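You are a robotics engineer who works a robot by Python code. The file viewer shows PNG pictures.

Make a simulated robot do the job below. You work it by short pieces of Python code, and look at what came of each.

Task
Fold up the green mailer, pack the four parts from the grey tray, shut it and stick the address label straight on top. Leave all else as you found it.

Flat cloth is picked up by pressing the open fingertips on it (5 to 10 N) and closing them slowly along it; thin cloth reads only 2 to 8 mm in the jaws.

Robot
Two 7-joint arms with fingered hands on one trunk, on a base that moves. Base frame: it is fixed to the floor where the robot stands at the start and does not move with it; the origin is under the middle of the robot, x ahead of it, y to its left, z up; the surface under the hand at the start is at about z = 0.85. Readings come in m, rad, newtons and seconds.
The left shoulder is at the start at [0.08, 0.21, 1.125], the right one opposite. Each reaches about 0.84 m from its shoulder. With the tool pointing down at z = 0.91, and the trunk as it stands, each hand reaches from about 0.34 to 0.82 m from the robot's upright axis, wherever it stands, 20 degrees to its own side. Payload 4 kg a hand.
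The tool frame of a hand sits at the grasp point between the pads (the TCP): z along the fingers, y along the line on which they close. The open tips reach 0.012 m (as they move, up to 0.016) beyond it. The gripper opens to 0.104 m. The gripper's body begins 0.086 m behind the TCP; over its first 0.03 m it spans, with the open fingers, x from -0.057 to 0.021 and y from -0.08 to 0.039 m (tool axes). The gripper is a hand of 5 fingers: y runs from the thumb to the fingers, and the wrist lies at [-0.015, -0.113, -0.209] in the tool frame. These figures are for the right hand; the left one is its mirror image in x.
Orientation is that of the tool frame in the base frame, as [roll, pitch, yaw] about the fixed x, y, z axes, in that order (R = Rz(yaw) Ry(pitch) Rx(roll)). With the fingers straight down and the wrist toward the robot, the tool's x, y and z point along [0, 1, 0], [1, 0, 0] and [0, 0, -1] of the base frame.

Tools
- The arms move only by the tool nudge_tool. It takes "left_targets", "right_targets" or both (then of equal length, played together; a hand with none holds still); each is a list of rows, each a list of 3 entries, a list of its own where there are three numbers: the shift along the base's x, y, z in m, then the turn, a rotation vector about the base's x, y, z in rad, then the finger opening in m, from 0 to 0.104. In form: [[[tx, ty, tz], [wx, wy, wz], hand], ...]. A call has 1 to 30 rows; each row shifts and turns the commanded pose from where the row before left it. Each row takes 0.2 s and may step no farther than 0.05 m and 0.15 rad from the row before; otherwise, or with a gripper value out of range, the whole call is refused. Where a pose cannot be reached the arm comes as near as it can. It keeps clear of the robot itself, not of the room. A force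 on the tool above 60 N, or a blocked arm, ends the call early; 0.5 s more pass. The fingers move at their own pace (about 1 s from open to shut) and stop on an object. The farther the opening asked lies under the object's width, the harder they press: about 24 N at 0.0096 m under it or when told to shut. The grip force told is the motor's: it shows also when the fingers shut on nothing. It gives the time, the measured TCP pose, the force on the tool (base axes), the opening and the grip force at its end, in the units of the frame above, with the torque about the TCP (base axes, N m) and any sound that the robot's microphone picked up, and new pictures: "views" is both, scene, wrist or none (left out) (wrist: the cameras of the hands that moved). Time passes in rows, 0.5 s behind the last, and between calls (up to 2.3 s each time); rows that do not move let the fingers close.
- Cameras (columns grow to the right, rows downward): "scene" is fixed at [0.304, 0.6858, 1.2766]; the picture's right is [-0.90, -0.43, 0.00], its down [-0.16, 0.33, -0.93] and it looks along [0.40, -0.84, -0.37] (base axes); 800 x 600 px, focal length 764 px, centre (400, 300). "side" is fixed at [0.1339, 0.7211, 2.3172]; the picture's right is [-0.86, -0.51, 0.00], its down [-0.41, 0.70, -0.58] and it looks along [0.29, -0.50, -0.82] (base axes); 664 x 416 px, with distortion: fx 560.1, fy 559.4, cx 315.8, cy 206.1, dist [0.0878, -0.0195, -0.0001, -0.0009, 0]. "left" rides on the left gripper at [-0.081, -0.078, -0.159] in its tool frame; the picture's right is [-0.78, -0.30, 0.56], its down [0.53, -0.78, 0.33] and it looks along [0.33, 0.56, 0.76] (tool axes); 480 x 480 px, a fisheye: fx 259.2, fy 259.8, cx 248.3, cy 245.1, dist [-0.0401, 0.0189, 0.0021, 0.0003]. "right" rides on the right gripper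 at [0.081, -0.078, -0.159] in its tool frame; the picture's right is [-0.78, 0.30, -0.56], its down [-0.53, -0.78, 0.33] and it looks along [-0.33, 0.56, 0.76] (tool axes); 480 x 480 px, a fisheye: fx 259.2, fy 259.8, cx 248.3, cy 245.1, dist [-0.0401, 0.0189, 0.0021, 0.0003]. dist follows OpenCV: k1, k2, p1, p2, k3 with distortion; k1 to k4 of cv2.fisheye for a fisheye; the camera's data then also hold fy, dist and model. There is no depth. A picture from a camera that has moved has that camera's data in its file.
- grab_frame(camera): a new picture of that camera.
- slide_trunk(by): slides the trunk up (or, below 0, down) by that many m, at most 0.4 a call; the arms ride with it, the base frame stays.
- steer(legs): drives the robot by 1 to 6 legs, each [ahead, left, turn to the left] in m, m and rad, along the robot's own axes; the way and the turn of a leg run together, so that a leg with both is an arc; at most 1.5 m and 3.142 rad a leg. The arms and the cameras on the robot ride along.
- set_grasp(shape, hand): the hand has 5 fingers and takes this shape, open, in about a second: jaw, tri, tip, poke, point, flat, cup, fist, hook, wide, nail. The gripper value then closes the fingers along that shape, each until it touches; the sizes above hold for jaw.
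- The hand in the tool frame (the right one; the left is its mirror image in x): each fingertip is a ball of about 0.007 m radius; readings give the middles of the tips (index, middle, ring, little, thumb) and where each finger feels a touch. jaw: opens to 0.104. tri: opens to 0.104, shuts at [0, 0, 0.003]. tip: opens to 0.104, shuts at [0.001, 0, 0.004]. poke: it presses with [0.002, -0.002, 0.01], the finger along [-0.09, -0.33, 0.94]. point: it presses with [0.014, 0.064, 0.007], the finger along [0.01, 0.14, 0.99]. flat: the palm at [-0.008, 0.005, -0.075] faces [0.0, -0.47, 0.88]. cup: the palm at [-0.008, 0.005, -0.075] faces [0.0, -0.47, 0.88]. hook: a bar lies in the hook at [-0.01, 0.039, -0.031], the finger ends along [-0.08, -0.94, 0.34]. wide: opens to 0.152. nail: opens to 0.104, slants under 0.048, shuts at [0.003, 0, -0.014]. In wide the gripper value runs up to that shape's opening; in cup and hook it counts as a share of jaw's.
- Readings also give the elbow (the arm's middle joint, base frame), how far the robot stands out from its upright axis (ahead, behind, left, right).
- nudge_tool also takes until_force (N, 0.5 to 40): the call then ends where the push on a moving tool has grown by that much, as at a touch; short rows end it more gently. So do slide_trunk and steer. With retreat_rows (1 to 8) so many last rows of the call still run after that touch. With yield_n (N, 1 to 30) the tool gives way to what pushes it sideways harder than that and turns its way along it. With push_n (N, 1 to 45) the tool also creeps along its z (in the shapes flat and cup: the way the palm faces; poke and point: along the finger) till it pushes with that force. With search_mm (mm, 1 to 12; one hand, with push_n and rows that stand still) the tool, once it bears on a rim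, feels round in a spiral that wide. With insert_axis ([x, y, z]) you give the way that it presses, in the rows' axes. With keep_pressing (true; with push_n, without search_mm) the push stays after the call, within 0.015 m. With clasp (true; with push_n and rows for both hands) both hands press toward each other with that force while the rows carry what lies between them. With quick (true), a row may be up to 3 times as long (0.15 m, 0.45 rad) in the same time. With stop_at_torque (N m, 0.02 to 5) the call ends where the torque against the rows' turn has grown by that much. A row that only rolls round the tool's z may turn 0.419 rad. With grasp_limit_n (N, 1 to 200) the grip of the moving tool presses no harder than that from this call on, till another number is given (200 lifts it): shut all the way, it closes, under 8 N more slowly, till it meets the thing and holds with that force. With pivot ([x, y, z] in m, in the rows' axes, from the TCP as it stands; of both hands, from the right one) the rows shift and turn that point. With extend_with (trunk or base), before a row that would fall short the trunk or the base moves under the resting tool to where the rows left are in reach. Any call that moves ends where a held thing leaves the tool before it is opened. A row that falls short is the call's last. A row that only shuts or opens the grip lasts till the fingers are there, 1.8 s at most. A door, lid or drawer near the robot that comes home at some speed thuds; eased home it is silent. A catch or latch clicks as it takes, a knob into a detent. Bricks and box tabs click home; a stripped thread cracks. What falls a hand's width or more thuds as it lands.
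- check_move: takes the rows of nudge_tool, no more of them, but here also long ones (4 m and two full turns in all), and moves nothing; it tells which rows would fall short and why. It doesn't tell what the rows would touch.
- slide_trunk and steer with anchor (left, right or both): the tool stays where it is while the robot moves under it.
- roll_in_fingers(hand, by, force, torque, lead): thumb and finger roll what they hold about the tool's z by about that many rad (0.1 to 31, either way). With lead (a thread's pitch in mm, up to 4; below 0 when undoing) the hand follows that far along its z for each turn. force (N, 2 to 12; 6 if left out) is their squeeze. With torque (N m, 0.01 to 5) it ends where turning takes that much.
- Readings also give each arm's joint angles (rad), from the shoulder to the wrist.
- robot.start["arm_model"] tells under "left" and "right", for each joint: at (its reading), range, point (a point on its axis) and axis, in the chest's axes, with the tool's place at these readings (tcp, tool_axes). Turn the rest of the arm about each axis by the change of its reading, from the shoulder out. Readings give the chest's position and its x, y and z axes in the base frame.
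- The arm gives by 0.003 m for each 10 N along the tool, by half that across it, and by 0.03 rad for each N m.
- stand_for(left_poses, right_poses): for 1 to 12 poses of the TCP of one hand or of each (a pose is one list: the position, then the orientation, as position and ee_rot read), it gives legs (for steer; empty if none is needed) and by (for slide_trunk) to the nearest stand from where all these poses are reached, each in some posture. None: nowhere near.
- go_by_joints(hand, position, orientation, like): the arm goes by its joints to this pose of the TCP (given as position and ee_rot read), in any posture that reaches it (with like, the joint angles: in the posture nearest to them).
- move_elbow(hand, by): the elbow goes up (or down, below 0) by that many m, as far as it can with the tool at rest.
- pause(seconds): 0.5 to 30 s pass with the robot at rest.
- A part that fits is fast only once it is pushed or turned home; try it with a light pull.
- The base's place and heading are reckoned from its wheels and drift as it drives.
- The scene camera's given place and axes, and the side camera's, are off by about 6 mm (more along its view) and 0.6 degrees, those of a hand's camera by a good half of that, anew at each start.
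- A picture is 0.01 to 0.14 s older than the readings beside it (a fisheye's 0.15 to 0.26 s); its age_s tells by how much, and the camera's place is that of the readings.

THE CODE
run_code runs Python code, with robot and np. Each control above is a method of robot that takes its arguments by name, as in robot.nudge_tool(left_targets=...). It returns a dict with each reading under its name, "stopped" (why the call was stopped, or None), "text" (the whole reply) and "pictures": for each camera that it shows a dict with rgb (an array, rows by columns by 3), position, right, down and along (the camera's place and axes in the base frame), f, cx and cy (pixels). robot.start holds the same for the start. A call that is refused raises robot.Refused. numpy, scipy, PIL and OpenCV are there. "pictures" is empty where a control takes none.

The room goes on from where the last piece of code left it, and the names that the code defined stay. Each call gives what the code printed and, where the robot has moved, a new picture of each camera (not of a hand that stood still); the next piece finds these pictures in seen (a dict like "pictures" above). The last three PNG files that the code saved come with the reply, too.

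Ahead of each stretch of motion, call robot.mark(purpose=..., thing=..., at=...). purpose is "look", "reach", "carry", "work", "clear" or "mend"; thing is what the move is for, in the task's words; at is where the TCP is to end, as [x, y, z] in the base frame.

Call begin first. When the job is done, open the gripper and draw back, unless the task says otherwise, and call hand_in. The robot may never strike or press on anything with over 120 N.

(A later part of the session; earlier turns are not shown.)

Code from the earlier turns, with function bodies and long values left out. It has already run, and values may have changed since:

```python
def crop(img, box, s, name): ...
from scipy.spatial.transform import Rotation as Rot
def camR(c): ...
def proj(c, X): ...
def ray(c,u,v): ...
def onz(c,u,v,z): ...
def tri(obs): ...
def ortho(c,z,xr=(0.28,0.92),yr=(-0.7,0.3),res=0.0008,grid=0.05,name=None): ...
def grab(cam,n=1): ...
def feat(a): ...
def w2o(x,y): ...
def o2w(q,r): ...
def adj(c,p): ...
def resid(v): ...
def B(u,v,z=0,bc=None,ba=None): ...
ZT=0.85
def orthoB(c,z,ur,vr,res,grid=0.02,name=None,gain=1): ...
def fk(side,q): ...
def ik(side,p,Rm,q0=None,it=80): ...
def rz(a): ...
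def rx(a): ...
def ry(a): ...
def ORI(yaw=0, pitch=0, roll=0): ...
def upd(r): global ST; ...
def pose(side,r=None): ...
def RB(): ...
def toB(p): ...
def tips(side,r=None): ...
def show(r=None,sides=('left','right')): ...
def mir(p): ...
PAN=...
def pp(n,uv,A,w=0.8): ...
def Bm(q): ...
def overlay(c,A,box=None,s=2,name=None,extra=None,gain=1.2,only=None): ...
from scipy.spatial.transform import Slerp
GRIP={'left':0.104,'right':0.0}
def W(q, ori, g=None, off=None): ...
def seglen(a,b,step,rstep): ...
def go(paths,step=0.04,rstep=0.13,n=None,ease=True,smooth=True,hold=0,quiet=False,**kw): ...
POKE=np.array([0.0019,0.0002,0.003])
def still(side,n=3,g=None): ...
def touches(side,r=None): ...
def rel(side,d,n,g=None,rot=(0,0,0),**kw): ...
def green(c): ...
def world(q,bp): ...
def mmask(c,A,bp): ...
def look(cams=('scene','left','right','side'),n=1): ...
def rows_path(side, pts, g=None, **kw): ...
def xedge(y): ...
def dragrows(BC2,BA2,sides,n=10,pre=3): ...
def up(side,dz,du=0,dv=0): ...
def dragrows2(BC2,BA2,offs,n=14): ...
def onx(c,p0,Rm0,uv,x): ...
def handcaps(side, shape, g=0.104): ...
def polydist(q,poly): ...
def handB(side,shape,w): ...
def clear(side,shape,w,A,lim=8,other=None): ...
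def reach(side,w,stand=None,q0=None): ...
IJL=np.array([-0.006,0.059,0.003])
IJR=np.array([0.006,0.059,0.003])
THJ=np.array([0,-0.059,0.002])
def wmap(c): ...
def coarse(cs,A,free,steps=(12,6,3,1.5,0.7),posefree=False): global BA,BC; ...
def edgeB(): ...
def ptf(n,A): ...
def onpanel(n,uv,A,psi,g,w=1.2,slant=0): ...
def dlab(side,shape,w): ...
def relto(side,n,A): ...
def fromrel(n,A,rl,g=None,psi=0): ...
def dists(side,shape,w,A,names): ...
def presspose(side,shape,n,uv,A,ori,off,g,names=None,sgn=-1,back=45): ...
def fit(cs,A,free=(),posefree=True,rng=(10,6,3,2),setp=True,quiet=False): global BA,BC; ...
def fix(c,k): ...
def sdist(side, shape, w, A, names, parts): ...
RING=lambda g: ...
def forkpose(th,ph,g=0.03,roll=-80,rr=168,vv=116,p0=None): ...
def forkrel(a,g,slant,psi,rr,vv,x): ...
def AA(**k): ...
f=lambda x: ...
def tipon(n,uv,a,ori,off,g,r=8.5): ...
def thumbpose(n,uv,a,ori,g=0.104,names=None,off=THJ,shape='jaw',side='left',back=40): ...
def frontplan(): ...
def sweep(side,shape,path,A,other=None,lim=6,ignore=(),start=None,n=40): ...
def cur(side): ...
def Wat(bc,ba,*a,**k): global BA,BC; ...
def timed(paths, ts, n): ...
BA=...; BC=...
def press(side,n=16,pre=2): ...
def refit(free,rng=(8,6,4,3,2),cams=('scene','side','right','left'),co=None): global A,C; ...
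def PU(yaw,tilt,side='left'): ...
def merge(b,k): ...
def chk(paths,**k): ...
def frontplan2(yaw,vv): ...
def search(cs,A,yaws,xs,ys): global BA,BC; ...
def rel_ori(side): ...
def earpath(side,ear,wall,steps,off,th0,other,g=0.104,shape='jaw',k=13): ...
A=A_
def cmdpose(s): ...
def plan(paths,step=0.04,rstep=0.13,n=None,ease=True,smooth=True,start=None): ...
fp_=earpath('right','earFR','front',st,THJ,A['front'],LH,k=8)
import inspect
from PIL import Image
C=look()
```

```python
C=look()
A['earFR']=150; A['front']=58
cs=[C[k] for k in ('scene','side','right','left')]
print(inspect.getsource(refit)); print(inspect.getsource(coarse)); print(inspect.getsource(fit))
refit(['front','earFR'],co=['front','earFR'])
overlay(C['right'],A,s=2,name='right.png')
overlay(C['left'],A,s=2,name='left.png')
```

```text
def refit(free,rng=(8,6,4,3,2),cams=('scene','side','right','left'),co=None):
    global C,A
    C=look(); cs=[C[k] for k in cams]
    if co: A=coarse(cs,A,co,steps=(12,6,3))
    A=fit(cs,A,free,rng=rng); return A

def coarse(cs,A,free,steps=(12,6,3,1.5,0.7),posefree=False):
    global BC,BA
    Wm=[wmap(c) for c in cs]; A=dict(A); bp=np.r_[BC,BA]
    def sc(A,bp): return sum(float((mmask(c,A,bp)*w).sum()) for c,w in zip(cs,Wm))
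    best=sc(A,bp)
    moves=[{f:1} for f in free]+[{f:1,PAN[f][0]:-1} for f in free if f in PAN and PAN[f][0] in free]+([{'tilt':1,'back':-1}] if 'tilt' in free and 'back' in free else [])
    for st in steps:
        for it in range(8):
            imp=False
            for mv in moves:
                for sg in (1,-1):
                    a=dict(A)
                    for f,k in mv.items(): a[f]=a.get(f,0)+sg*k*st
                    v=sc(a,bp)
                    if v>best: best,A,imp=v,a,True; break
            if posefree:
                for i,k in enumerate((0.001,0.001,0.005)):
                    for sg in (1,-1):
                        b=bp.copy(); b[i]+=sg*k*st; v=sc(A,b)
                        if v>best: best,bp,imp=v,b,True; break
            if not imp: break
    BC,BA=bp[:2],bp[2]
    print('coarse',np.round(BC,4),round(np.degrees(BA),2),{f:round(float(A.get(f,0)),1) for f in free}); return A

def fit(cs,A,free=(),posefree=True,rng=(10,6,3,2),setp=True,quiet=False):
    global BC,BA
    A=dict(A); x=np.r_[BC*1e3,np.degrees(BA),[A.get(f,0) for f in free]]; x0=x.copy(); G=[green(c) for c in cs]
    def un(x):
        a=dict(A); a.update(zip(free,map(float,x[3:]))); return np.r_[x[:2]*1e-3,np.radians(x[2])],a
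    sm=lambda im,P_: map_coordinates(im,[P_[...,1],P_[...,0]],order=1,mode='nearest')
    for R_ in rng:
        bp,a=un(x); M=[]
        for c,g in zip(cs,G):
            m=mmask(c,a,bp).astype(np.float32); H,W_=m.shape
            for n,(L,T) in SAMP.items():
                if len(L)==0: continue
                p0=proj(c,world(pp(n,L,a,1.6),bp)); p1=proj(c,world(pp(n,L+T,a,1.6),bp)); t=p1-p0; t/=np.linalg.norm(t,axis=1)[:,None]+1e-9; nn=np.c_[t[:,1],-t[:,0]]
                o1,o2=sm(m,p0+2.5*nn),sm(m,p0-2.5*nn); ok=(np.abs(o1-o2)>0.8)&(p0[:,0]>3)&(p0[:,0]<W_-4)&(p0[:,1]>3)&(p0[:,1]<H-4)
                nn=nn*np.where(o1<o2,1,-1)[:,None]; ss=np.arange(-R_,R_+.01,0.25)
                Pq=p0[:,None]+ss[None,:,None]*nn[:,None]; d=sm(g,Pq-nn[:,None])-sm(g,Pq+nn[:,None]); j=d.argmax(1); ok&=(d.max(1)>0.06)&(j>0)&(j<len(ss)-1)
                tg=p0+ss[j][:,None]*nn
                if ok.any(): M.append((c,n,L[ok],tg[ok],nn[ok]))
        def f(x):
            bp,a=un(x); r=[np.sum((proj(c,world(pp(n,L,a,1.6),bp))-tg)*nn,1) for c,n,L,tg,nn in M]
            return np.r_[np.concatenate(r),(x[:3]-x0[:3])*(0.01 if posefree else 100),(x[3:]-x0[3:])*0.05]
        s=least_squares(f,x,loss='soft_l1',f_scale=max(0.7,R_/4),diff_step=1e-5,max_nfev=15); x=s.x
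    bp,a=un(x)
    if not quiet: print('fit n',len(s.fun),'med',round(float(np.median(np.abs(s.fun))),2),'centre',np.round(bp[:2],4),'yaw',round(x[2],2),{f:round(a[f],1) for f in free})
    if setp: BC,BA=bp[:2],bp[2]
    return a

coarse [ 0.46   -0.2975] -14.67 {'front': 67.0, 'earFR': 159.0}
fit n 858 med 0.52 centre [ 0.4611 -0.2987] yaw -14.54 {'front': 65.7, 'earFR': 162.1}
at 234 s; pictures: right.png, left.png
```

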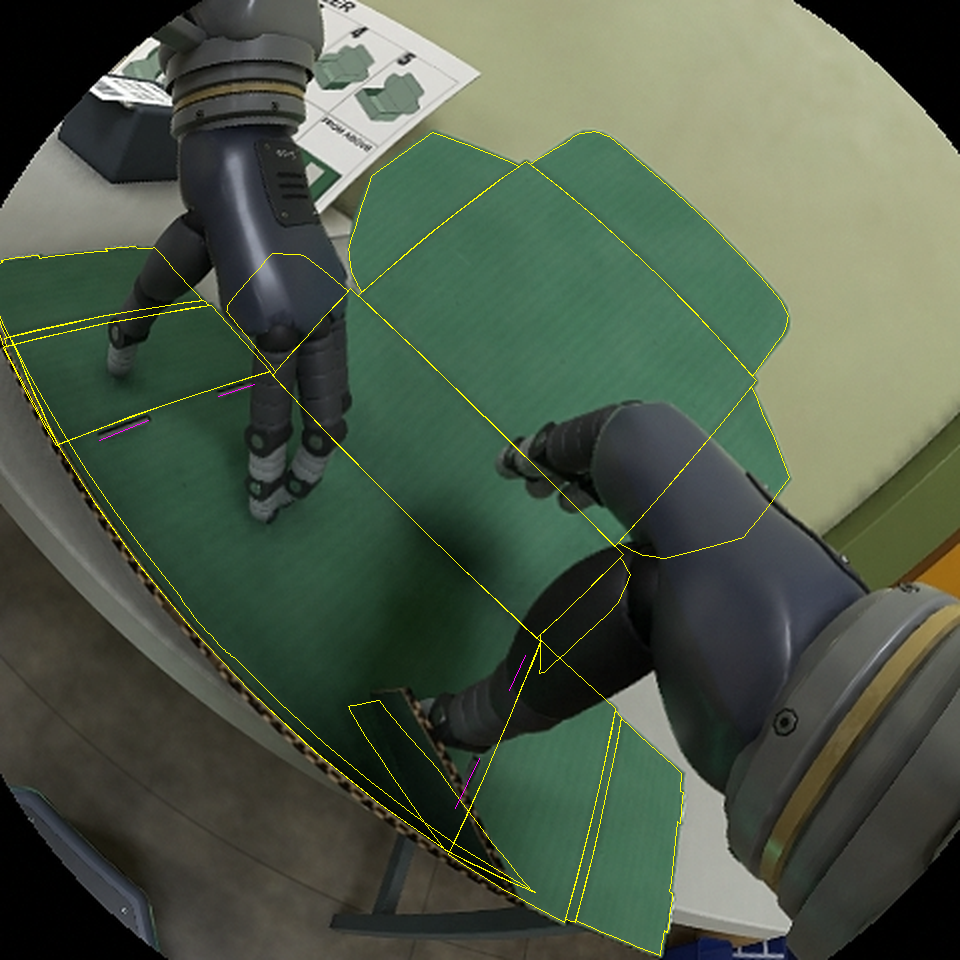

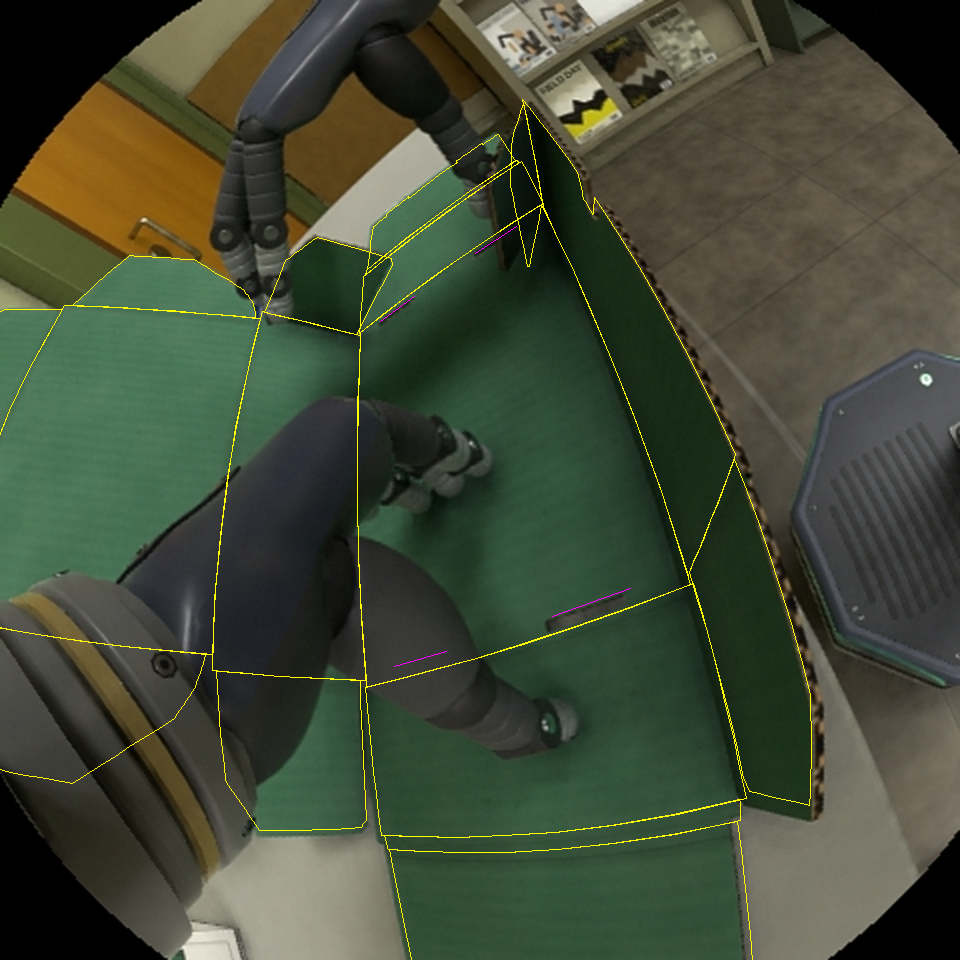

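```python
print(np.round(PU(0,0,'right'),2), np.round(PU(60,0,'right'),2), np.round(PU(60,20,'right'),2),sep='\n')
print(edgeB())
```

```text
[[ 1.  0. -0.]
 [ 0.  0.  1.]
 [ 0. -1. -0.]]
[[ 0.5   0.    0.87]
 [-0.87 -0.    0.5 ]
 [ 0.   -1.   -0.  ]]
[[ 0.5   0.3   0.81]
 [-0.87  0.17  0.47]
 [ 0.   -0.94  0.34]]
(array([-88.2263,   0.    ,   0.    ]), array([-0.1861,  0.9825,  0.    ]))
at 234 s; pictures: none, as the robot has not moved
```

```python
A['front']=68; A['earFR']=88
LH=('left','jaw',cur('left'))
MID=np.array([-0.011,0.059,0.004])
def sidew(th,rho,u,ori,g=0.104,off=MID):
    a=AA(sideR=th)
    w,s,b=presspose('right','jaw','sideR',(u,-123-rho),a,ori,off,g,['sideR','spineR','innerR'],back=40)
    return w,a,s,b
for yaw in (30,45,60,75):
  for tilt in (0,15):
    print('yaw',yaw,'tilt',tilt)
    for th,u in ((0,-68),(30,-55),(70,-45),(112,-45)):
        w,a,s,b=sidew(th,58,u,PU(yaw,tilt,'right'))
        print('  ',th,round(s),b[1:],reach('right',w),clear('right','jaw',w,a,lim=6,other=LH))
```

```text
yaw 30 tilt 0
   0 31 ('innerR', 'idx0', array([ -83., -237.,   -5.])) e0.000 q[ 0.7 -0.2  0.1  1.6  0.9 -1.7  1.2] table:idx1 -2; innerR:idx0 0;
   30 40 ('innerR', 'th0', array([ -75., -285.,   14.])) e0.000 q[ 0.7 -0.2  0.1  1.6  0.9 -1.8  1.3] table:idx1 -8; table:mid1 -4; innerR:th0 -0;
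   70 13 ('sideR', 'ring1', array([ -62., -178.,   -8.])) e0.000 q[ 0.7 -0.2  0.1  1.9  0.9 -1.8  1.5] sideR:ring1 0; innerR:th1 1; innerR:th2 3; sideR:mid1 5;
   112 14 ('sideR', 'ring1', array([ -62., -182.,   -7.])) e0.000 q[ 0.7 -0.3 -0.1  2.   0.9 -1.6  1.6] earFR:idx1 -7; earFR:lit1 -7; earFR:ring1 -7; earFR:mid1 -7; sideR:ring1 -0; sideR:mid1 5;
yaw 30 tilt 15
   0 16 ('innerR', 'idx0', array([ -79., -231.,   -8.])) e0.000 q[ 0.8 -0.1  0.2  1.4  1.1 -1.8  1.1] table:idx1 -6; innerR:idx0 0; innerR:idx1 2; spineR:idx1 5;
   30 40 ('innerR', 'th1', array([ -77., -281.,    8.])) e0.000 q[ 0.8 -0.1  0.2  1.4  1.1 -1.9  1.1] table:idx1 -8; table:mid1 -4; innerR:th1 -3; innerR:th0 -2;
   70 13 ('sideR', 'ring1', array([ -62., -177.,   -7.])) e0.000 q[ 0.7 -0.2  0.2  1.6  1.2 -1.8  1.3] sideR:ring1 -0; sideR:mid1 4;
   112 14 ('sideR', 'ring1', array([ -62., -181.,   -8.])) e0.000 q[ 0.7 -0.3  0.1  1.7  1.2 -1.7  1.4] earFR:ring1 -7; earFR:mid1 -7; earFR:lit1 -7; earFR:idx1 -7; sideR:ring1 0; front:lit1 5; sideR:mid1 6;
yaw 45 tilt 0
   0 20 ('innerR', 'idx1', array([ -82., -216.,   -5.])) e0.000 q[ 0.8 -0.4  0.1  1.7  1.  -1.5  1.3] table:idx1 -2; innerR:idx1 0; innerR:idx0 1; spineR:idx1 3; sideR:mid1 6;
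   30 12 ('sideR', 'ring1', array([ -70., -173.,   -7.])) e0.000 q[ 0.8 -0.4  0.1  1.9  1.  -1.6  1.5] sideR:ring1 -0; sideR:mid1 4; spineR:ring1 6; spineR:mid1 6;
   70 18 ('innerR', 'th1', array([ -53., -292.,   -1.])) e0.000 q[ 0.8 -0.4  0.   2.   0.9 -1.5  1.6] innerR:th1 0; sideR:ring1 1; innerR:th2 3; sideR:lit1 3;
   112 18 ('sideR', 'ring1', array([ -60., -184.,   -7.])) e0.000 q[ 0.8 -0.5 -0.1  2.1  0.9 -1.4  1.6] earFR:mid1 -8; earFR:ring1 -8; earFR:lit1 -7; earFR:idx1 -0; sideR:ring1 -0; front:lit1 2; sideR:lit1 4; earFR:ring0 5;
yaw 45 tilt 15
   0 12 ('innerR', 'idx1', array([ -79., -214.,   -7.])) e0.000 q[ 0.8 -0.3  0.2  1.5  1.2 -1.6  1.1] table:idx1 -2; innerR:idx1 0; spineR:idx1 1; sideR:idx1 3; sideR:mid1 3; innerR:idx0 4; spineR:mid1 4; sideR:ring1 5;
   30 12 ('sideR', 'ring1', array([ -70., -172.,   -7.])) e0.000 q[ 0.8 -0.4  0.2  1.6  1.2 -1.6  1.2] sideR:ring1 -0; sideR:mid1 3;
   70 17 ('sideR', 'ring1', array([ -60., -176.,   -8.])) e0.000 q[ 0.8 -0.4  0.1  1.8  1.2 -1.6  1.3] sideR:ring1 0; sideR:lit1 4;
   112 18 ('sideR', 'ring1', array([ -60., -183.,   -7.])) e0.000 q[ 0.7 -0.5  0.   1.9  1.2 -1.5  1.4] earFR:ring1 -8; earFR:lit1 -8; earFR:mid1 -8; front:lit1 -1; sideR:ring1 -0; earFR:idx1 0; sideR:lit1 3; front:lit0 5; earFR:lit0 5;
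yaw 60 tilt 0
   0 17 ('spineR', 'idx1', array([ -80., -206.,   -7.])) e0.000 q[ 0.9 -0.6  0.   1.8  1.  -1.3  1.4] spineR:idx1 0; innerR:idx1 0; table:idx1 2; sideR:idx1 4; sideR:mid1 4;
   30 15 ('sideR', 'ring1', array([ -82., -179.,   -7.])) e0.000 q[ 0.9 -0.6 -0.   2.   1.  -1.3  1.5] sideR:ring1 0; sideR:lit1 4;
   70 25 ('sideR', 'lit1', array([ -81., -177.,   -7.])) e0.000 q[ 0.9 -0.6 -0.1  2.1  0.9 -1.3  1.6] sideR:lit1 0; innerR:th1 1; innerR:th2 4; sideR:ring1 4;
   112 23 ('sideR', 'lit1', array([ -81., -189.,   -7.])) e0.000 q[ 0.9 -0.8 -0.2  2.1  0.8 -1.2  1.7] earFR:ring1 -9; earFR:mid1 -8; earFR:ring0 -1; earFR:lit1 -1; sideR:lit1 0; sideR:ring1 2; front:lit1 3; spineR:lit1 4; front:lit0 5;
yaw 60 tilt 15
   0 11 ('innerR', 'idx1', array([ -76., -204.,   -7.])) e0.000 q[ 0.9 -0.5  0.2  1.6  1.3 -1.4  1.1] innerR:idx1 0; spineR:idx1 0; table:idx1 2; sideR:idx1 2; sideR:mid1 2; sideR:ring1 4; spineR:mid1 6;
   30 13 ('sideR', 'ring1', array([ -67., -169.,   -7.])) e0.000 q[ 0.9 -0.6  0.1  1.7  1.3 -1.4  1.2] sideR:ring1 -0; sideR:mid1 5; sideR:lit1 5;
   70 23 ('sideR', 'lit1', array([ -81., -172.,   -7.])) e0.000 q[ 0.8 -0.6  0.1  1.9  1.3 -1.3  1.3] sideR:lit1 0; sideR:ring1 3;
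   112 25 ('sideR', 'lit1', array([ -81., -183.,   -7.])) e0.000 q[ 0.8 -0.7 -0.   2.   1.3 -1.2  1.3] earFR:ring1 -9; earFR:lit1 -8; front:lit1 -7; earFR:mid1 -5; front:lit0 -4; earFR:lit0 -2; sideR:lit1 0; earFR:ring0 2; sideR:ring1 4; front:ring0 6;
yaw 75 tilt 0
   0 15 ('spineR', 'idx1', array([ -81., -201.,   -7.])) e0.000 q[ 1.  -0.8 -0.1  1.9  1.  -1.   1.4] spineR:idx1 0; sideR:idx1 1; innerR:idx1 1; sideR:mid1 3; sideR:ring1 5;
   30 21 ('sideR', 'lit1', array([ -85., -160.,   -6.])) e0.000 q[ 1.  -0.8 -0.1  2.   0.9 -1.   1.5] sideR:lit1 0; sideR:ring1 2; table:idx1 4; table:mid1 4; table:ring1 5;
   70 33 ('sideR', 'lit1', array([ -80., -178.,   -7.])) e0.000 q[ 1.  -0.8 -0.2  2.1  0.9 -1.   1.6] sideR:lit1 0; innerR:th1 4; innerR:th2 5;
   112 31 ('sideR', 'lit1', array([ -75., -192.,   -7.])) e0.000 q[ 1.1 -1.  -0.3  2.2  0.7 -0.9  1.6] earFR:ring1 -8; earFR:ring0 -4; earFR:mid1 -0; sideR:lit1 -0; spineR:lit1 1; earFR:lit1 4; innerR:lit1 6;
yaw 75 tilt 15
   0 10 ('spineR', 'idx1', array([ -76., -200.,   -8.])) e0.000 q[ 1.  -0.7  0.1  1.7  1.5 -1.1  1. ] spineR:idx1 0; sideR:idx1 1; innerR:idx1 1; sideR:mid1 1; sideR:ring1 3;
   30 16 ('sideR', 'lit1', array([ -85., -157.,   -6.])) e0.000 q[ 0.9 -0.8  0.   1.8  1.4 -1.1  1.1] sideR:lit1 0; sideR:ring1 1;
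   70 31 ('sideR', 'lit1', array([ -75., -169.,   -7.])) e0.000 q[ 0.9 -0.8  0.   1.9  1.4 -1.   1.2] sideR:lit1 -0;
   112 33 ('sideR', 'lit1', array([ -75., -187.,   -7.])) e0.000 q[ 0.9 -0.9 -0.1  2.   1.4 -0.9  1.2] earFR:ring1 -8; front:lit0 -5; front:lit1 -4; earFR:ring0 -4; earFR:lit1 -1; earFR:lit0 -1; front:ring0 -0; sideR:lit1 -0; earFR:mid1 2; spineR:lit1 5; front:ring1 5;
at 234 s; pictures: none, as the robot has not moved
```

```python
def mixR(Ra,Rb,t): return Slerp([0,1],Rot.from_matrix([Ra,Rb]))(t).as_matrix()
Ra=ORI(20,26,0); Rb=PU(62,15,'right')
print(np.degrees(np.linalg.norm(Rot.from_matrix(Rb@Ra.T).as_rotvec())))
w1=(fp_[4][0]+np.array([0,0,0.016]),fp_[4][1],0.104)
path=[w1,W((-55,-135,100),(20,26,0),0.104,THJ),W((-75,-185,125),mixR(Ra,Rb,0.35),0.104),W((-108,-212,90),mixR(Ra,Rb,0.8),0.104),W((-104,-203,-8),Rb,0.104,MID),W((-92,-195,-12),Rb,0.104,MID)]
sweep('right','jaw',path[1:],A,other=LH,lim=12,start=w1)
chk({'right':path})
for w in path: print(np.round(toB(w[0])*1e3),reach('right',w),clear('right','jaw',w,A,lim=10,other=LH))
```

```text
176.68468580133123
sweep right [('earFR:th2', (-1.0, 0.03)), ('innerR:idx1', (7.0, 1.0)), ('spineR:idx1', (8.0, 1.0)), ('sideR:mid1', (9.0, 1.0)), ('earFR:th1', (10.0, 0.03)), ('spineR:mid1', (10.0, 1.0)), ('sideR:idx1', (11.0, 1.0))]
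31 rows: every row is in reach
[  2. -82. 104.] e0.000 q[-0.1 -0.5 -0.   2.1  0.5 -0.5 -0.6] earFR:th2 8; earFR:th1 10;
[  -6. -117.  128.] e0.000 q[ 0.  -0.5  0.   2.2  0.5 -0.6 -0.6] 
[ -75. -185.  125.] e0.000 q[ 0.6 -0.6  0.2  2.1  1.2 -1.2 -0.3] 
[-108. -212.   90.] e0.000 q[ 0.9 -0.6  0.3  1.8  1.3 -1.5  0.6] 
[-116. -222.   48.] e0.000 q[ 1.  -0.6  0.3  1.6  1.3 -1.5  1.1] 
[-104. -214.   44.] e0.000 q[ 1.  -0.6  0.2  1.6  1.3 -1.5  1.1] innerR:idx1 7; spineR:idx1 8; sideR:mid1 9;
at 236 s; pictures: scene, side
```

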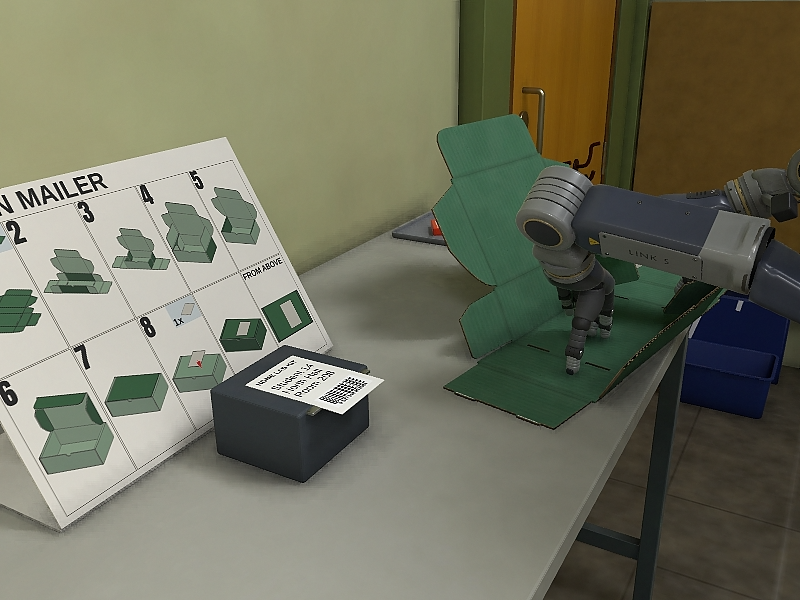

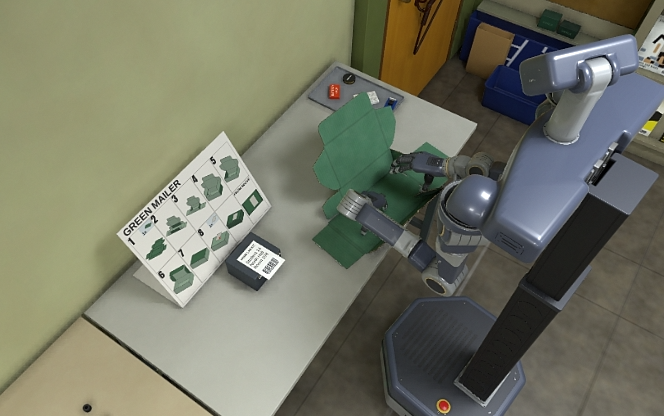

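```python
robot.mark(purpose='reach',thing='green mailer: right side wall',at=[float(x) for x in path[-1][0]])
r=go({'right':path},step=0.03)
refit(['front','earFR','back','earBR','lid','sideR'],co=['front','earFR'])
overlay(C['right'],A,s=2,name='right.png')
overlay(C['left'],A,s=2,name='left.png')
```

```text
t 244.9 stopped None chest z 1.3192
right jaw tcpB [-102.4 -212.6   44.2] F [-0.3 -0.1  0. ] gap 0.1024 grip 0.0 idx [ -84.1 -209.2  -10.8] thumb [-114.3 -219.3  101.3] q [ 0.18 -0.73  0.4   1.61  1.82 -0.99  1.06]
  > left_touch: [-, [0.0081, 0.0621, 0.0115], -, -, [-0.0027, -0.0611, 0.009]]
coarse [ 0.4611 -0.2987] -14.54 {'front': 62.0, 'earFR': 106.0}
fit n 804 med 0.47 centre [ 0.4593 -0.2991] yaw -14.67 {'front': 65.5, 'earFR': 100.6, 'back': 63.9, 'earBR': 96.5, 'lid': -5.4, 'sideR': 0.4}
at 246 s; pictures: scene, right, side, right.png, left.png
```

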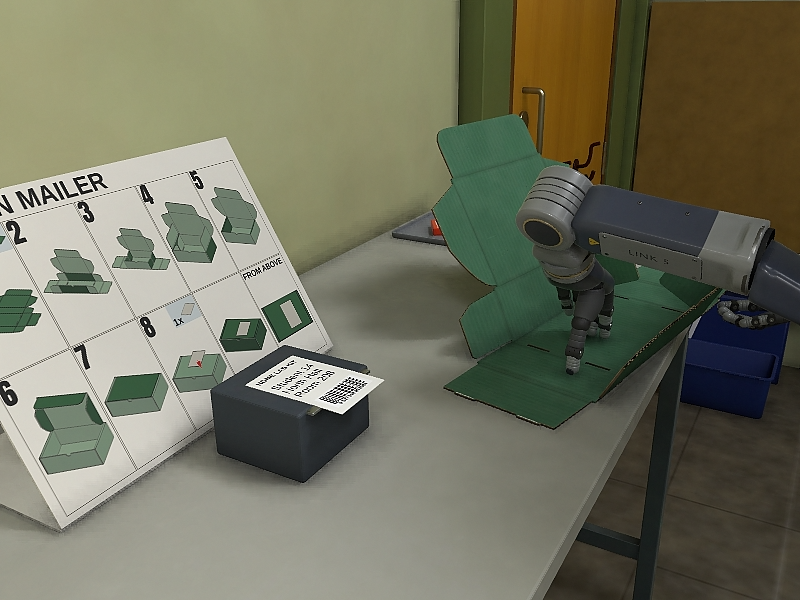

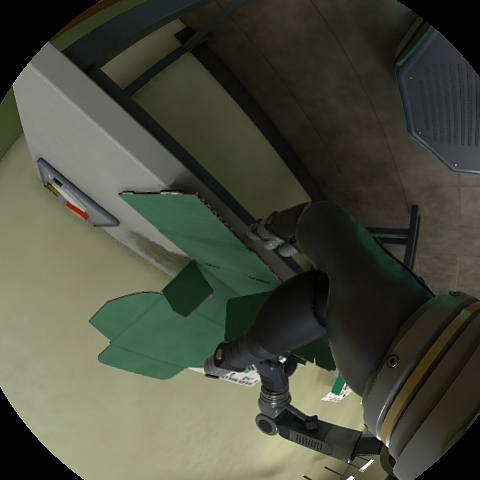

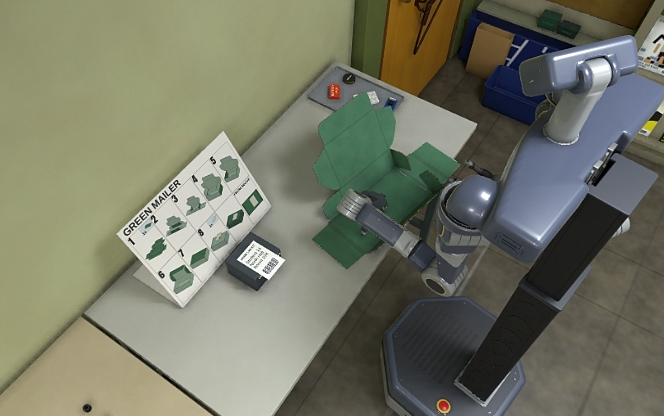

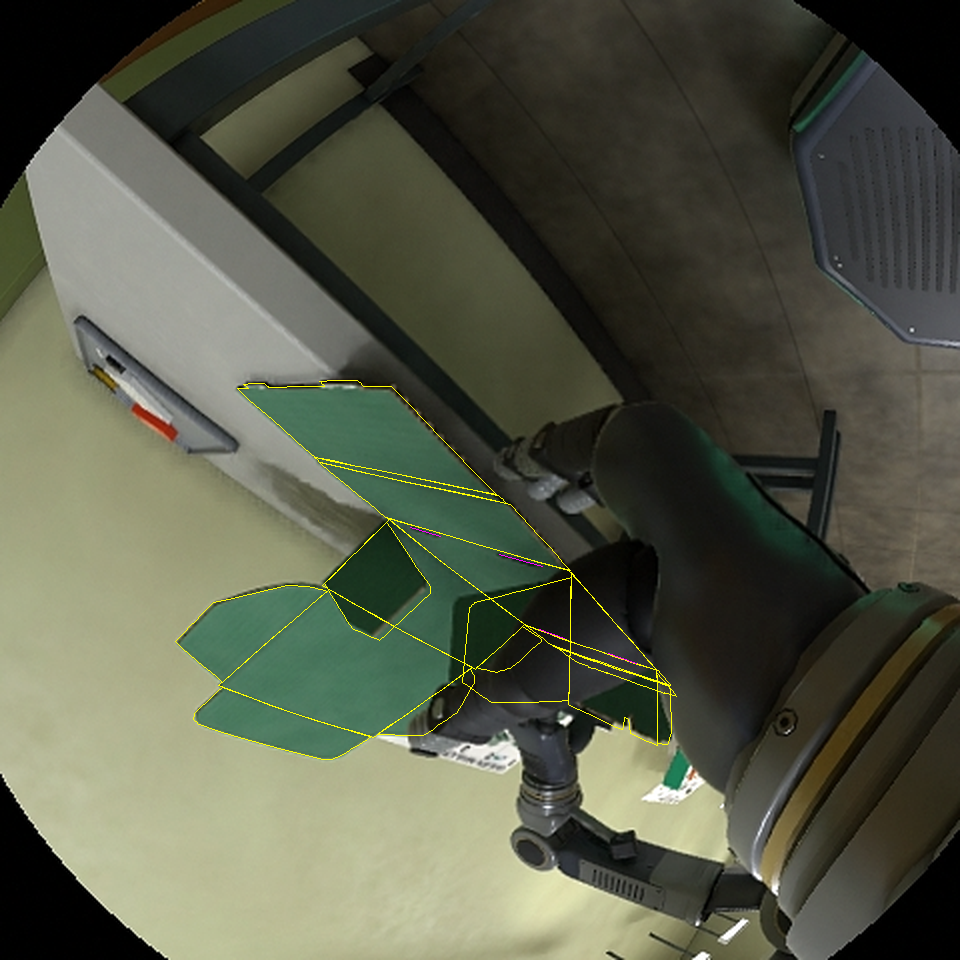

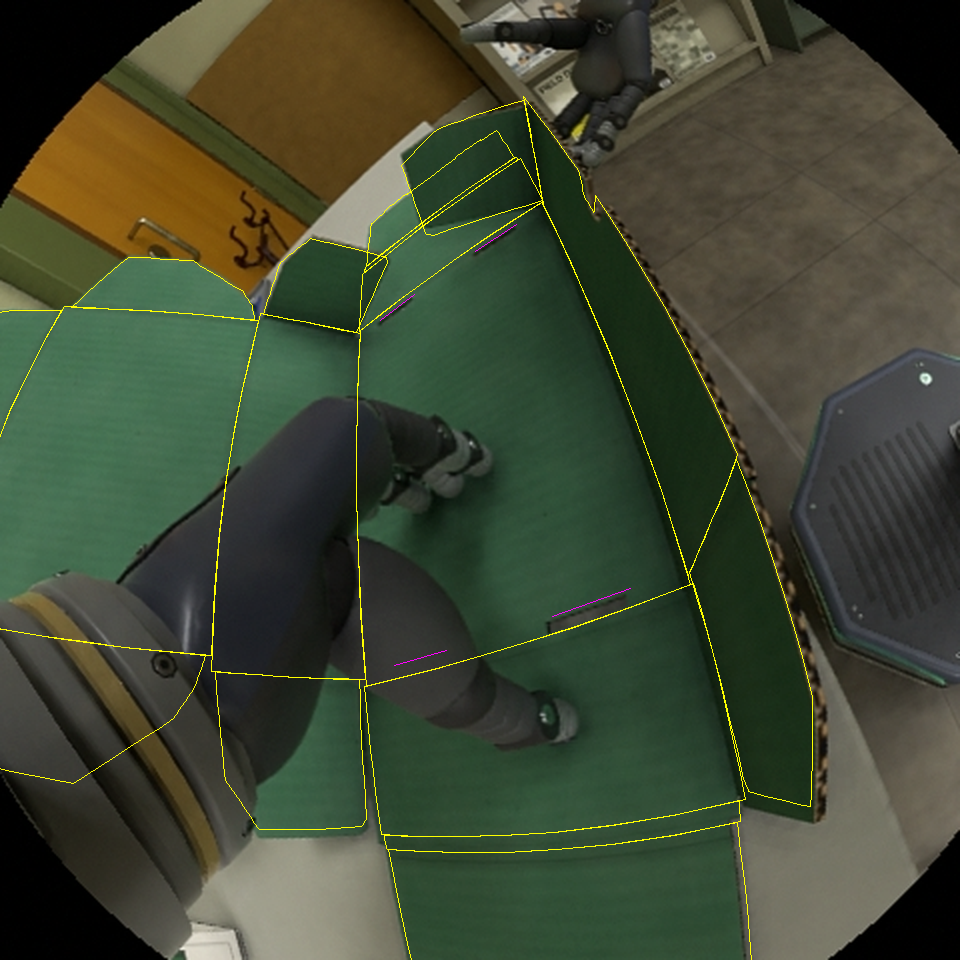

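```python
A['front']=63; A['earFR']=92
import cv2
c=C['right']; im=cv2.resize(c['rgb'],None,fx=3,fy=3,interpolation=cv2.INTER_CUBIC).copy()
ys=np.linspace(-0.79,-0.3,40)
for z,col in ((ZT,(255,0,0)),(ZT-0.025,(0,0,255))):
    P=proj(c,np.c_[xedge(ys),ys,np.full(40,z)])
    for p in P: cv2.circle(im,(int(p[0]*3+1),int(p[1]*3+1)),2,col,-1)
Image.fromarray(im[200:1000,200:1100]).save('e.png')
LH=('left','jaw',cur('left'))
w0=W((-72,-185,-12),PU(62,15,'right'),0.104,MID); print('w0',clear('right','jaw',w0,A,lim=9))
sp=[w0]
for th,u,yaw,tilt in ((8,-72,62,15),(20,-69,60,15),(35,-55,54,12),(55,-42,46,8),(75,-32,38,4),(92,-25,32,0),(106,-22,28,0)):
    w,a,s,b=sidew(th,60,u,PU(yaw,tilt,'right')); sp.append(w)
    print(th,round(s),b[1:],clear('right','jaw',w,a,lim=7,other=LH))
chk({'right':sp})
```

```text
w0 innerR:idx1 4; spineR:idx1 4; sideR:mid1 5; sideR:idx1 6; sideR:ring1 7; spineR:mid1 7;
8 9 ('sideR', 'mid1', array([ -72., -183.,   -8.])) sideR:mid1 0; sideR:ring1 1; spineR:idx1 2; innerR:idx1 2; sideR:idx1 2; spineR:mid1 5;
20 11 ('sideR', 'ring1', array([ -81., -170.,   -7.])) sideR:ring1 0; sideR:mid1 3; spineR:mid1 7;
35 14 ('sideR', 'ring1', array([ -68., -172.,   -7.])) sideR:ring1 -0; sideR:mid1 5; sideR:lit1 7;
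55 40 ('innerR', 'th2', array([ -57., -290.,    0.])) innerR:th2 0; innerR:th1 0;
75 15 ('sideR', 'ring1', array([ -48., -180.,   -8.])) sideR:ring1 0; sideR:lit1 5; sideR:mid1 7;
92 14 ('sideR', 'ring1', array([ -42., -182.,   -7.])) sideR:ring1 -0; earFR:ring1 4; sideR:mid1 6;
106 13 ('sideR', 'ring1', array([ -39., -183.,   -7.])) earFR:ring1 -6; earFR:mid1 -4; earFR:lit1 -2; sideR:ring1 -0; sideR:mid1 5;
7 rows: every row is in reach
at 249 s; pictures: scene, side, e.png
```

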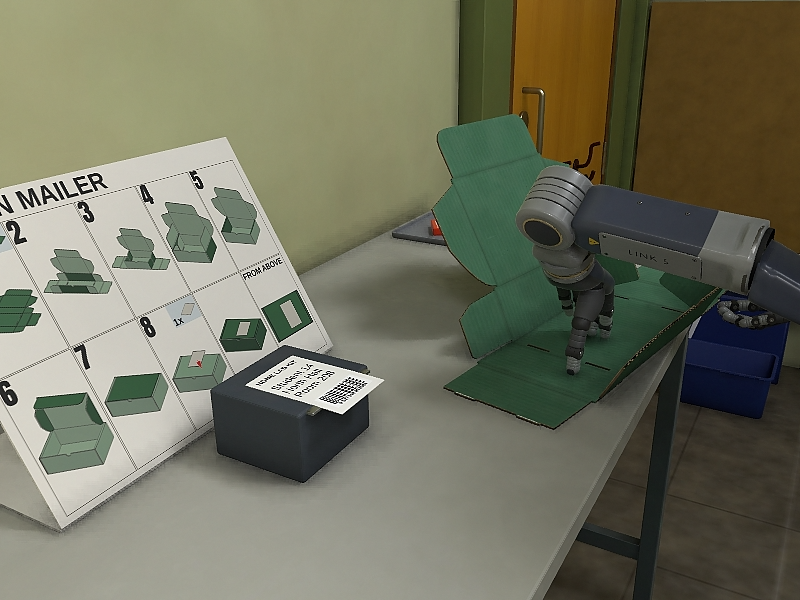

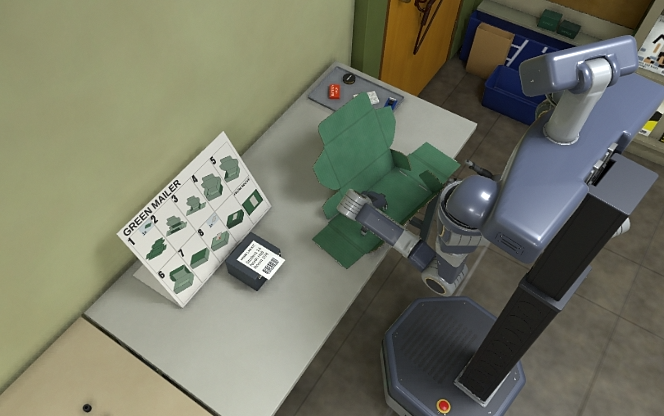

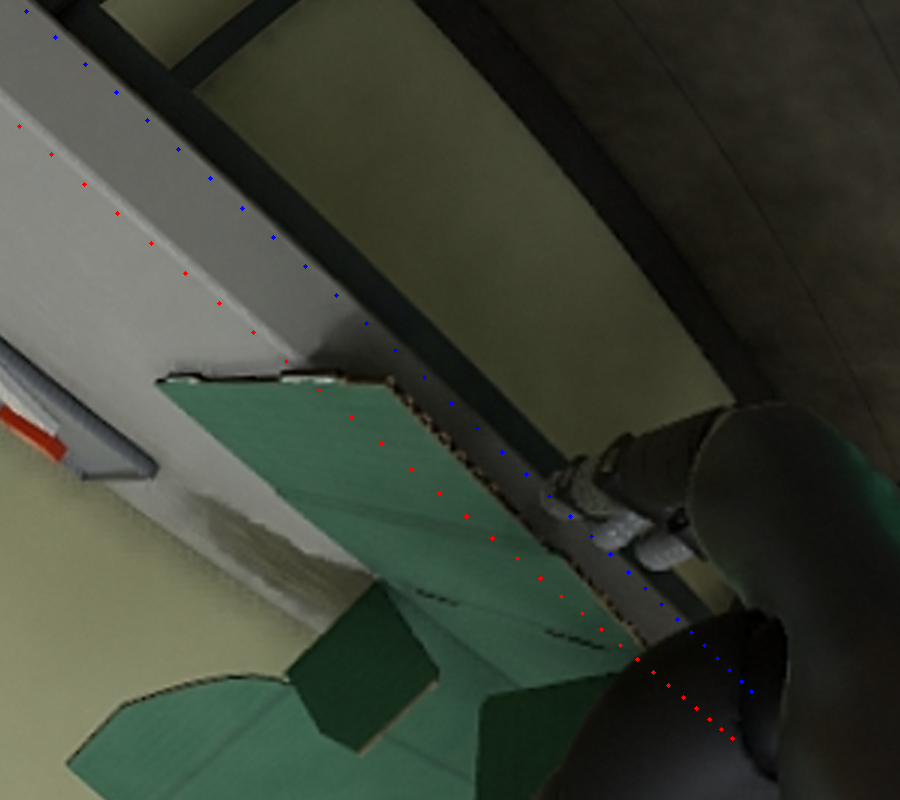

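```python
def touchpose(side,shape,n,uv,A,ori,off,g,names,parts,sgn=-1,back=40):
    # slide in along the panel normal until the named hand parts touch
    Rp,tp=ptf(n,A); nrm=Rp[:,2]*sgn; q=pp(n,[uv],A,1.2)[0]; s=back
    for _ in range(80):
        w=W(q+nrm*s,ori,g,off); Xw,X,Rr,Nn=handB(side,shape,w); m=np.array([x.startswith(parts) for x in Nn]); d=1e9
        for k in names:
            Rk,tk=ptf(k,A); d=min(d,(polydist((X[m]-tk)@Rk,PAN[k][3])-Rr[m]).min())
        if d<0.3 or s<-10: break
        s-=max(0.25,min(d,10))
    return w,s
FING=('idx','mid','ring','lit')
tab=np.array([(8,-69,62,15),(20,-68,60,17),(35,-60,56,20),(55,-56,50,20),(75,-46,42,14),(92,-30,32,4),(106,-24,28,0)],float)
for th in range(10,107,8):
    u,yaw,tilt=[np.interp(th,tab[:,0],tab[:,i]) for i in (1,2,3)]
    a=AA(sideR=th); w,s=touchpose('right','jaw','sideR',(u,-183),a,PU(yaw,tilt,'right'),MID,0.104,['sideR','spineR','innerR'],FING)
    print(th,round(s),clear('right','jaw',w,a,lim=12,other=LH))
```

```text
10 9 sideR:ring1 0; sideR:mid1 0; innerR:idx1 3; spineR:idx1 3; sideR:idx1 3; spineR:mid1 5; table:idx1 6; table:mid1 10; innerR:mid1 10;
18 11 sideR:ring1 -0; sideR:mid1 2; spineR:mid1 7; spineR:idx1 7; sideR:idx1 7; innerR:idx1 8; table:idx1 8; table:mid1 12; innerR:mid1 12;
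26 12 sideR:ring1 -0; sideR:mid1 4; spineR:mid1 9; sideR:idx1 10; spineR:idx1 10; table:idx1 10; innerR:idx1 12;
34 14 sideR:ring1 0; sideR:mid1 5; spineR:mid1 11; sideR:lit1 11;
42 15 sideR:ring1 0; sideR:mid1 6; sideR:lit1 10; spineR:mid1 12;
50 16 sideR:ring1 0; sideR:mid1 7; sideR:lit1 9;
58 16 sideR:ring1 0; sideR:mid1 8; sideR:lit1 8; innerR:th1 10; innerR:th2 10;
66 17 sideR:ring1 -0; sideR:lit1 6; sideR:mid1 8;
74 17 sideR:ring1 0; sideR:lit1 5; sideR:mid1 8; spineR:ring1 12;
82 16 sideR:ring1 0; sideR:lit1 6; sideR:mid1 7; spineR:ring1 10;
90 15 sideR:ring1 -0; earFR:ring1 5; sideR:mid1 6; sideR:lit1 8; spineR:ring1 9; spineR:mid1 12; earFR:mid1 12;
98 14 earFR:ring1 -3; sideR:ring1 0; earFR:mid1 3; sideR:mid1 5; earFR:lit1 5; spineR:ring1 8; sideR:lit1 9; spineR:mid1 11;
106 13 earFR:ring1 -6; earFR:mid1 -5; earFR:lit1 -2; sideR:ring1 -0; sideR:mid1 5; spineR:ring1 8; sideR:lit1 10; earFR:idx1 10; spineR:mid1 11;
at 249 s; pictures: none, as the robot has not moved
```

```python
def sw(th):
    u,yaw,tilt=[np.interp(th,tab[:,0],tab[:,i]) for i in (1,2,3)]
    return touchpose('right','jaw','sideR',(u,-183),AA(sideR=th),PU(yaw,tilt,'right'),MID,0.104,['sideR','spineR','innerR'],FING)[0]
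w0=W((-70,-184,-11),PU(62,15,'right'),0.104,MID)
sp=[w0]+[sw(t) for t in (10,22,36,50,64,78)]
robot.mark(purpose='work',thing='green mailer: right side wall',at=[float(x) for x in sp[-1][0]])
r=go({'right':sp},step=0.011,hold=2)
touches('right')
A['sideR']=78
refit(['sideR','spineR','earFR','earBR'],co=['sideR'])
overlay(C['left'],A,s=2,name='left.png')
```

```text
t 252.6 stopped None chest z 1.3193
right jaw tcpB [ -46.1 -173.4  113.3] F [-0.3 -2.  -0.6] gap 0.1023 grip 0.1 idx [ -32.1 -166.2   57.4] thumb [ -52.7 -181.2  171.1] q [-0.21 -0.57  0.64  1.82  1.52 -1.18  1.5 ]
  > left_mean force: [1.43, 1.28, 15.83]
  > left_touch: [-, [0.0086, 0.0632, 0.011], -, -, [-0.0036, -0.0616, 0.0085]]
  > right_mean force: [-0.64, -1.94, -0.33]
  > right_touch: [-, -, [-0.0308, 0.061, 0.0067], -, -]
touch [None, None, [-0.0308, 0.061, 0.0067], None, None]
touch in box mm [array([ -57.1, -139. ,   54.9])]
coarse [ 0.4593 -0.2991] -14.67 {'sideR': 78.0}
fit n 721 med 0.45 centre [ 0.4619 -0.2999] yaw -13.65 {'sideR': 85.9, 'spineR': -19.0, 'earFR': 114.6, 'earBR': 97.7}
at 254 s; pictures: scene, right, side, left.png
```

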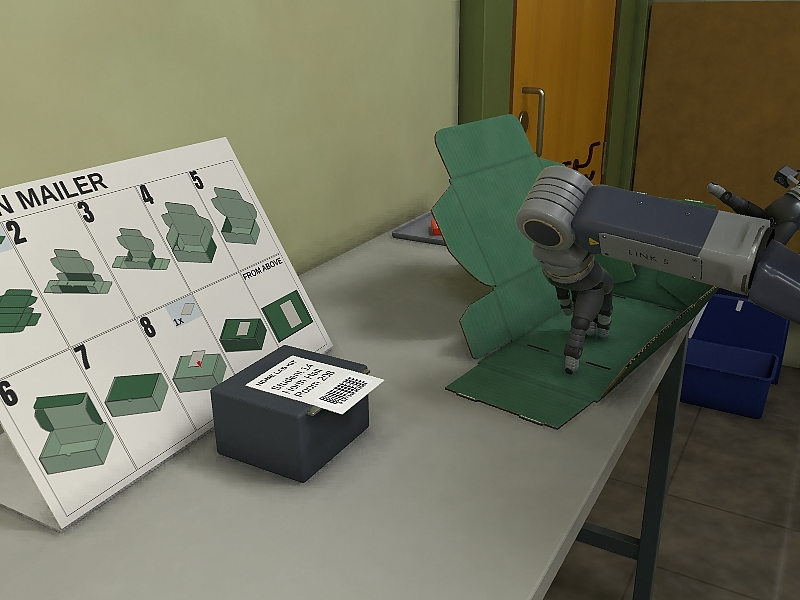

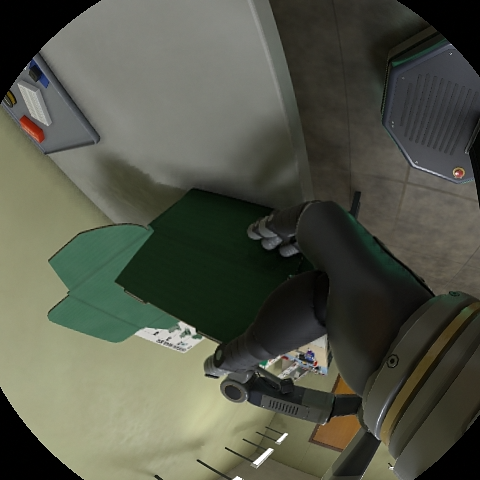

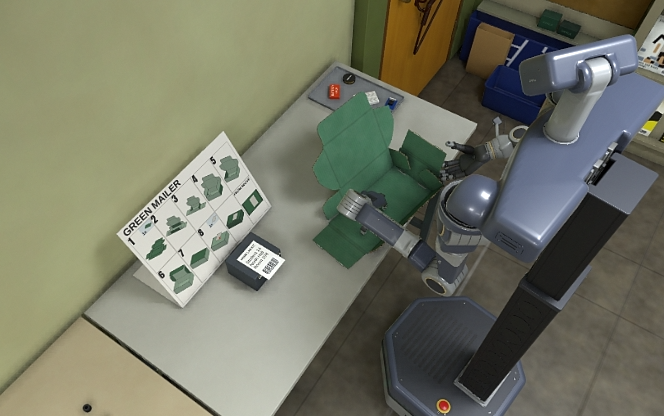

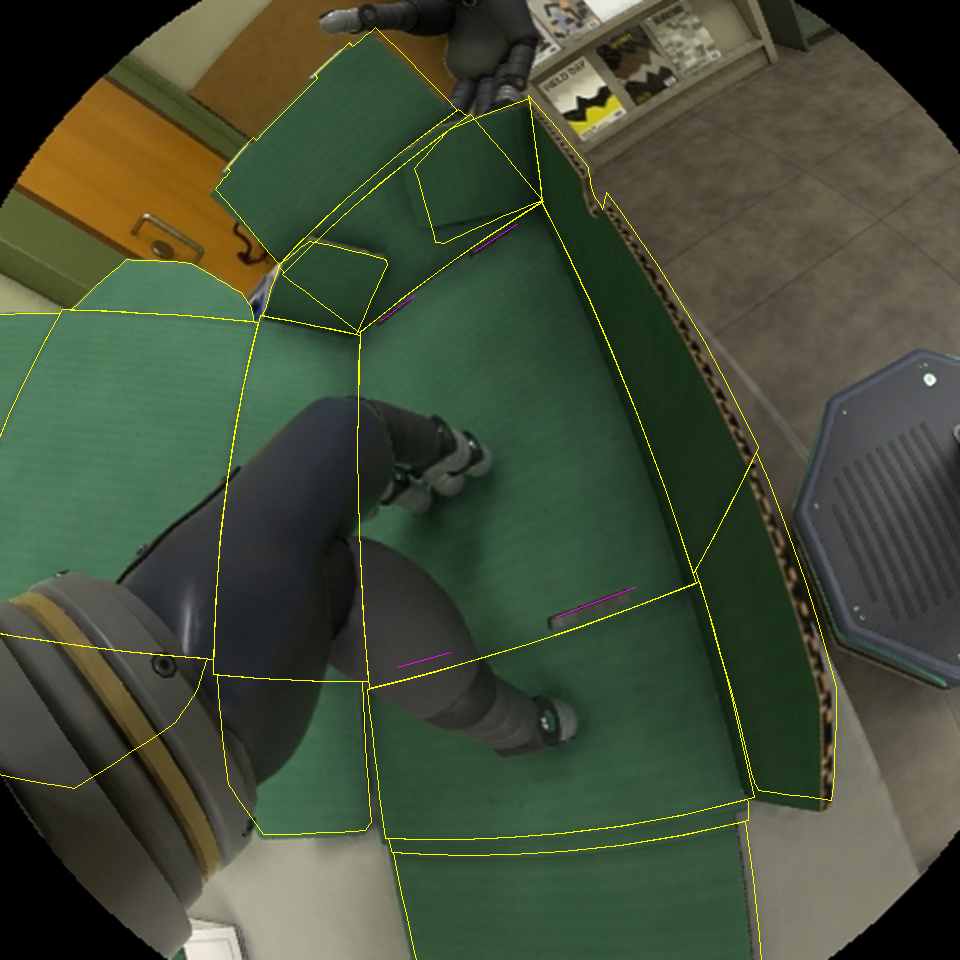

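```python
A.update(sideR=77,spineR=0,earFR=95,earBR=96,front=65)
A=fit([C[k] for k in ('scene','side','right','left')],A,['sideR','front'],rng=(6,4,3,2))
sp=[sw(t) for t in (90,100,110)]
r=go({'right':sp},step=0.006,hold=2,until_force=6)
touches('right')
A['sideR']=108; A['earFR']=130; A['earBR']=130
refit(['sideR','front','back'],co=['sideR'])
overlay(C['left'],A,s=2,name='left.png')
```

```text
fit n 753 med 0.5 centre [ 0.4619 -0.2995] yaw -13.62 {'sideR': 77.7, 'front': 66.4}
t 259.4 stopped stopped in row 13 (right hand): the force on the tool changed by as much as was asked; the commanded pose now lies on the row's line, as far along as the tool got chest z 1.3186
right jaw tcpB [ -17.5 -135.1  118.2] F [-0.9 -3.4  0.3] gap 0.1023 grip 0.1 idx [ -11.5 -135.6   60.5] thumb [ -16.1 -133.5  176.9] q [-0.5  -0.33  0.83  1.88  1.14 -1.44  1.79]
  > left_touch: [-, [0.0067, 0.0617, 0.0105], -, -, [-0.0051, -0.0613, 0.0078]]
  > right_touch: [-, -, [-0.0312, 0.0651, 0.0057], -, -]
touch [None, None, [-0.0312, 0.0651, 0.0057], None, None]
touch in box mm [array([ -42.5, -115.1,   53.2])]
coarse [ 0.4619 -0.2995] -13.62 {'sideR': 102.0}
fit n 745 med 0.42 centre [ 0.4617 -0.3005] yaw -13.52 {'sideR': 103.0, 'front': 62.8, 'back': 61.8}
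at 261 s; pictures: scene, right, side, left.png
```

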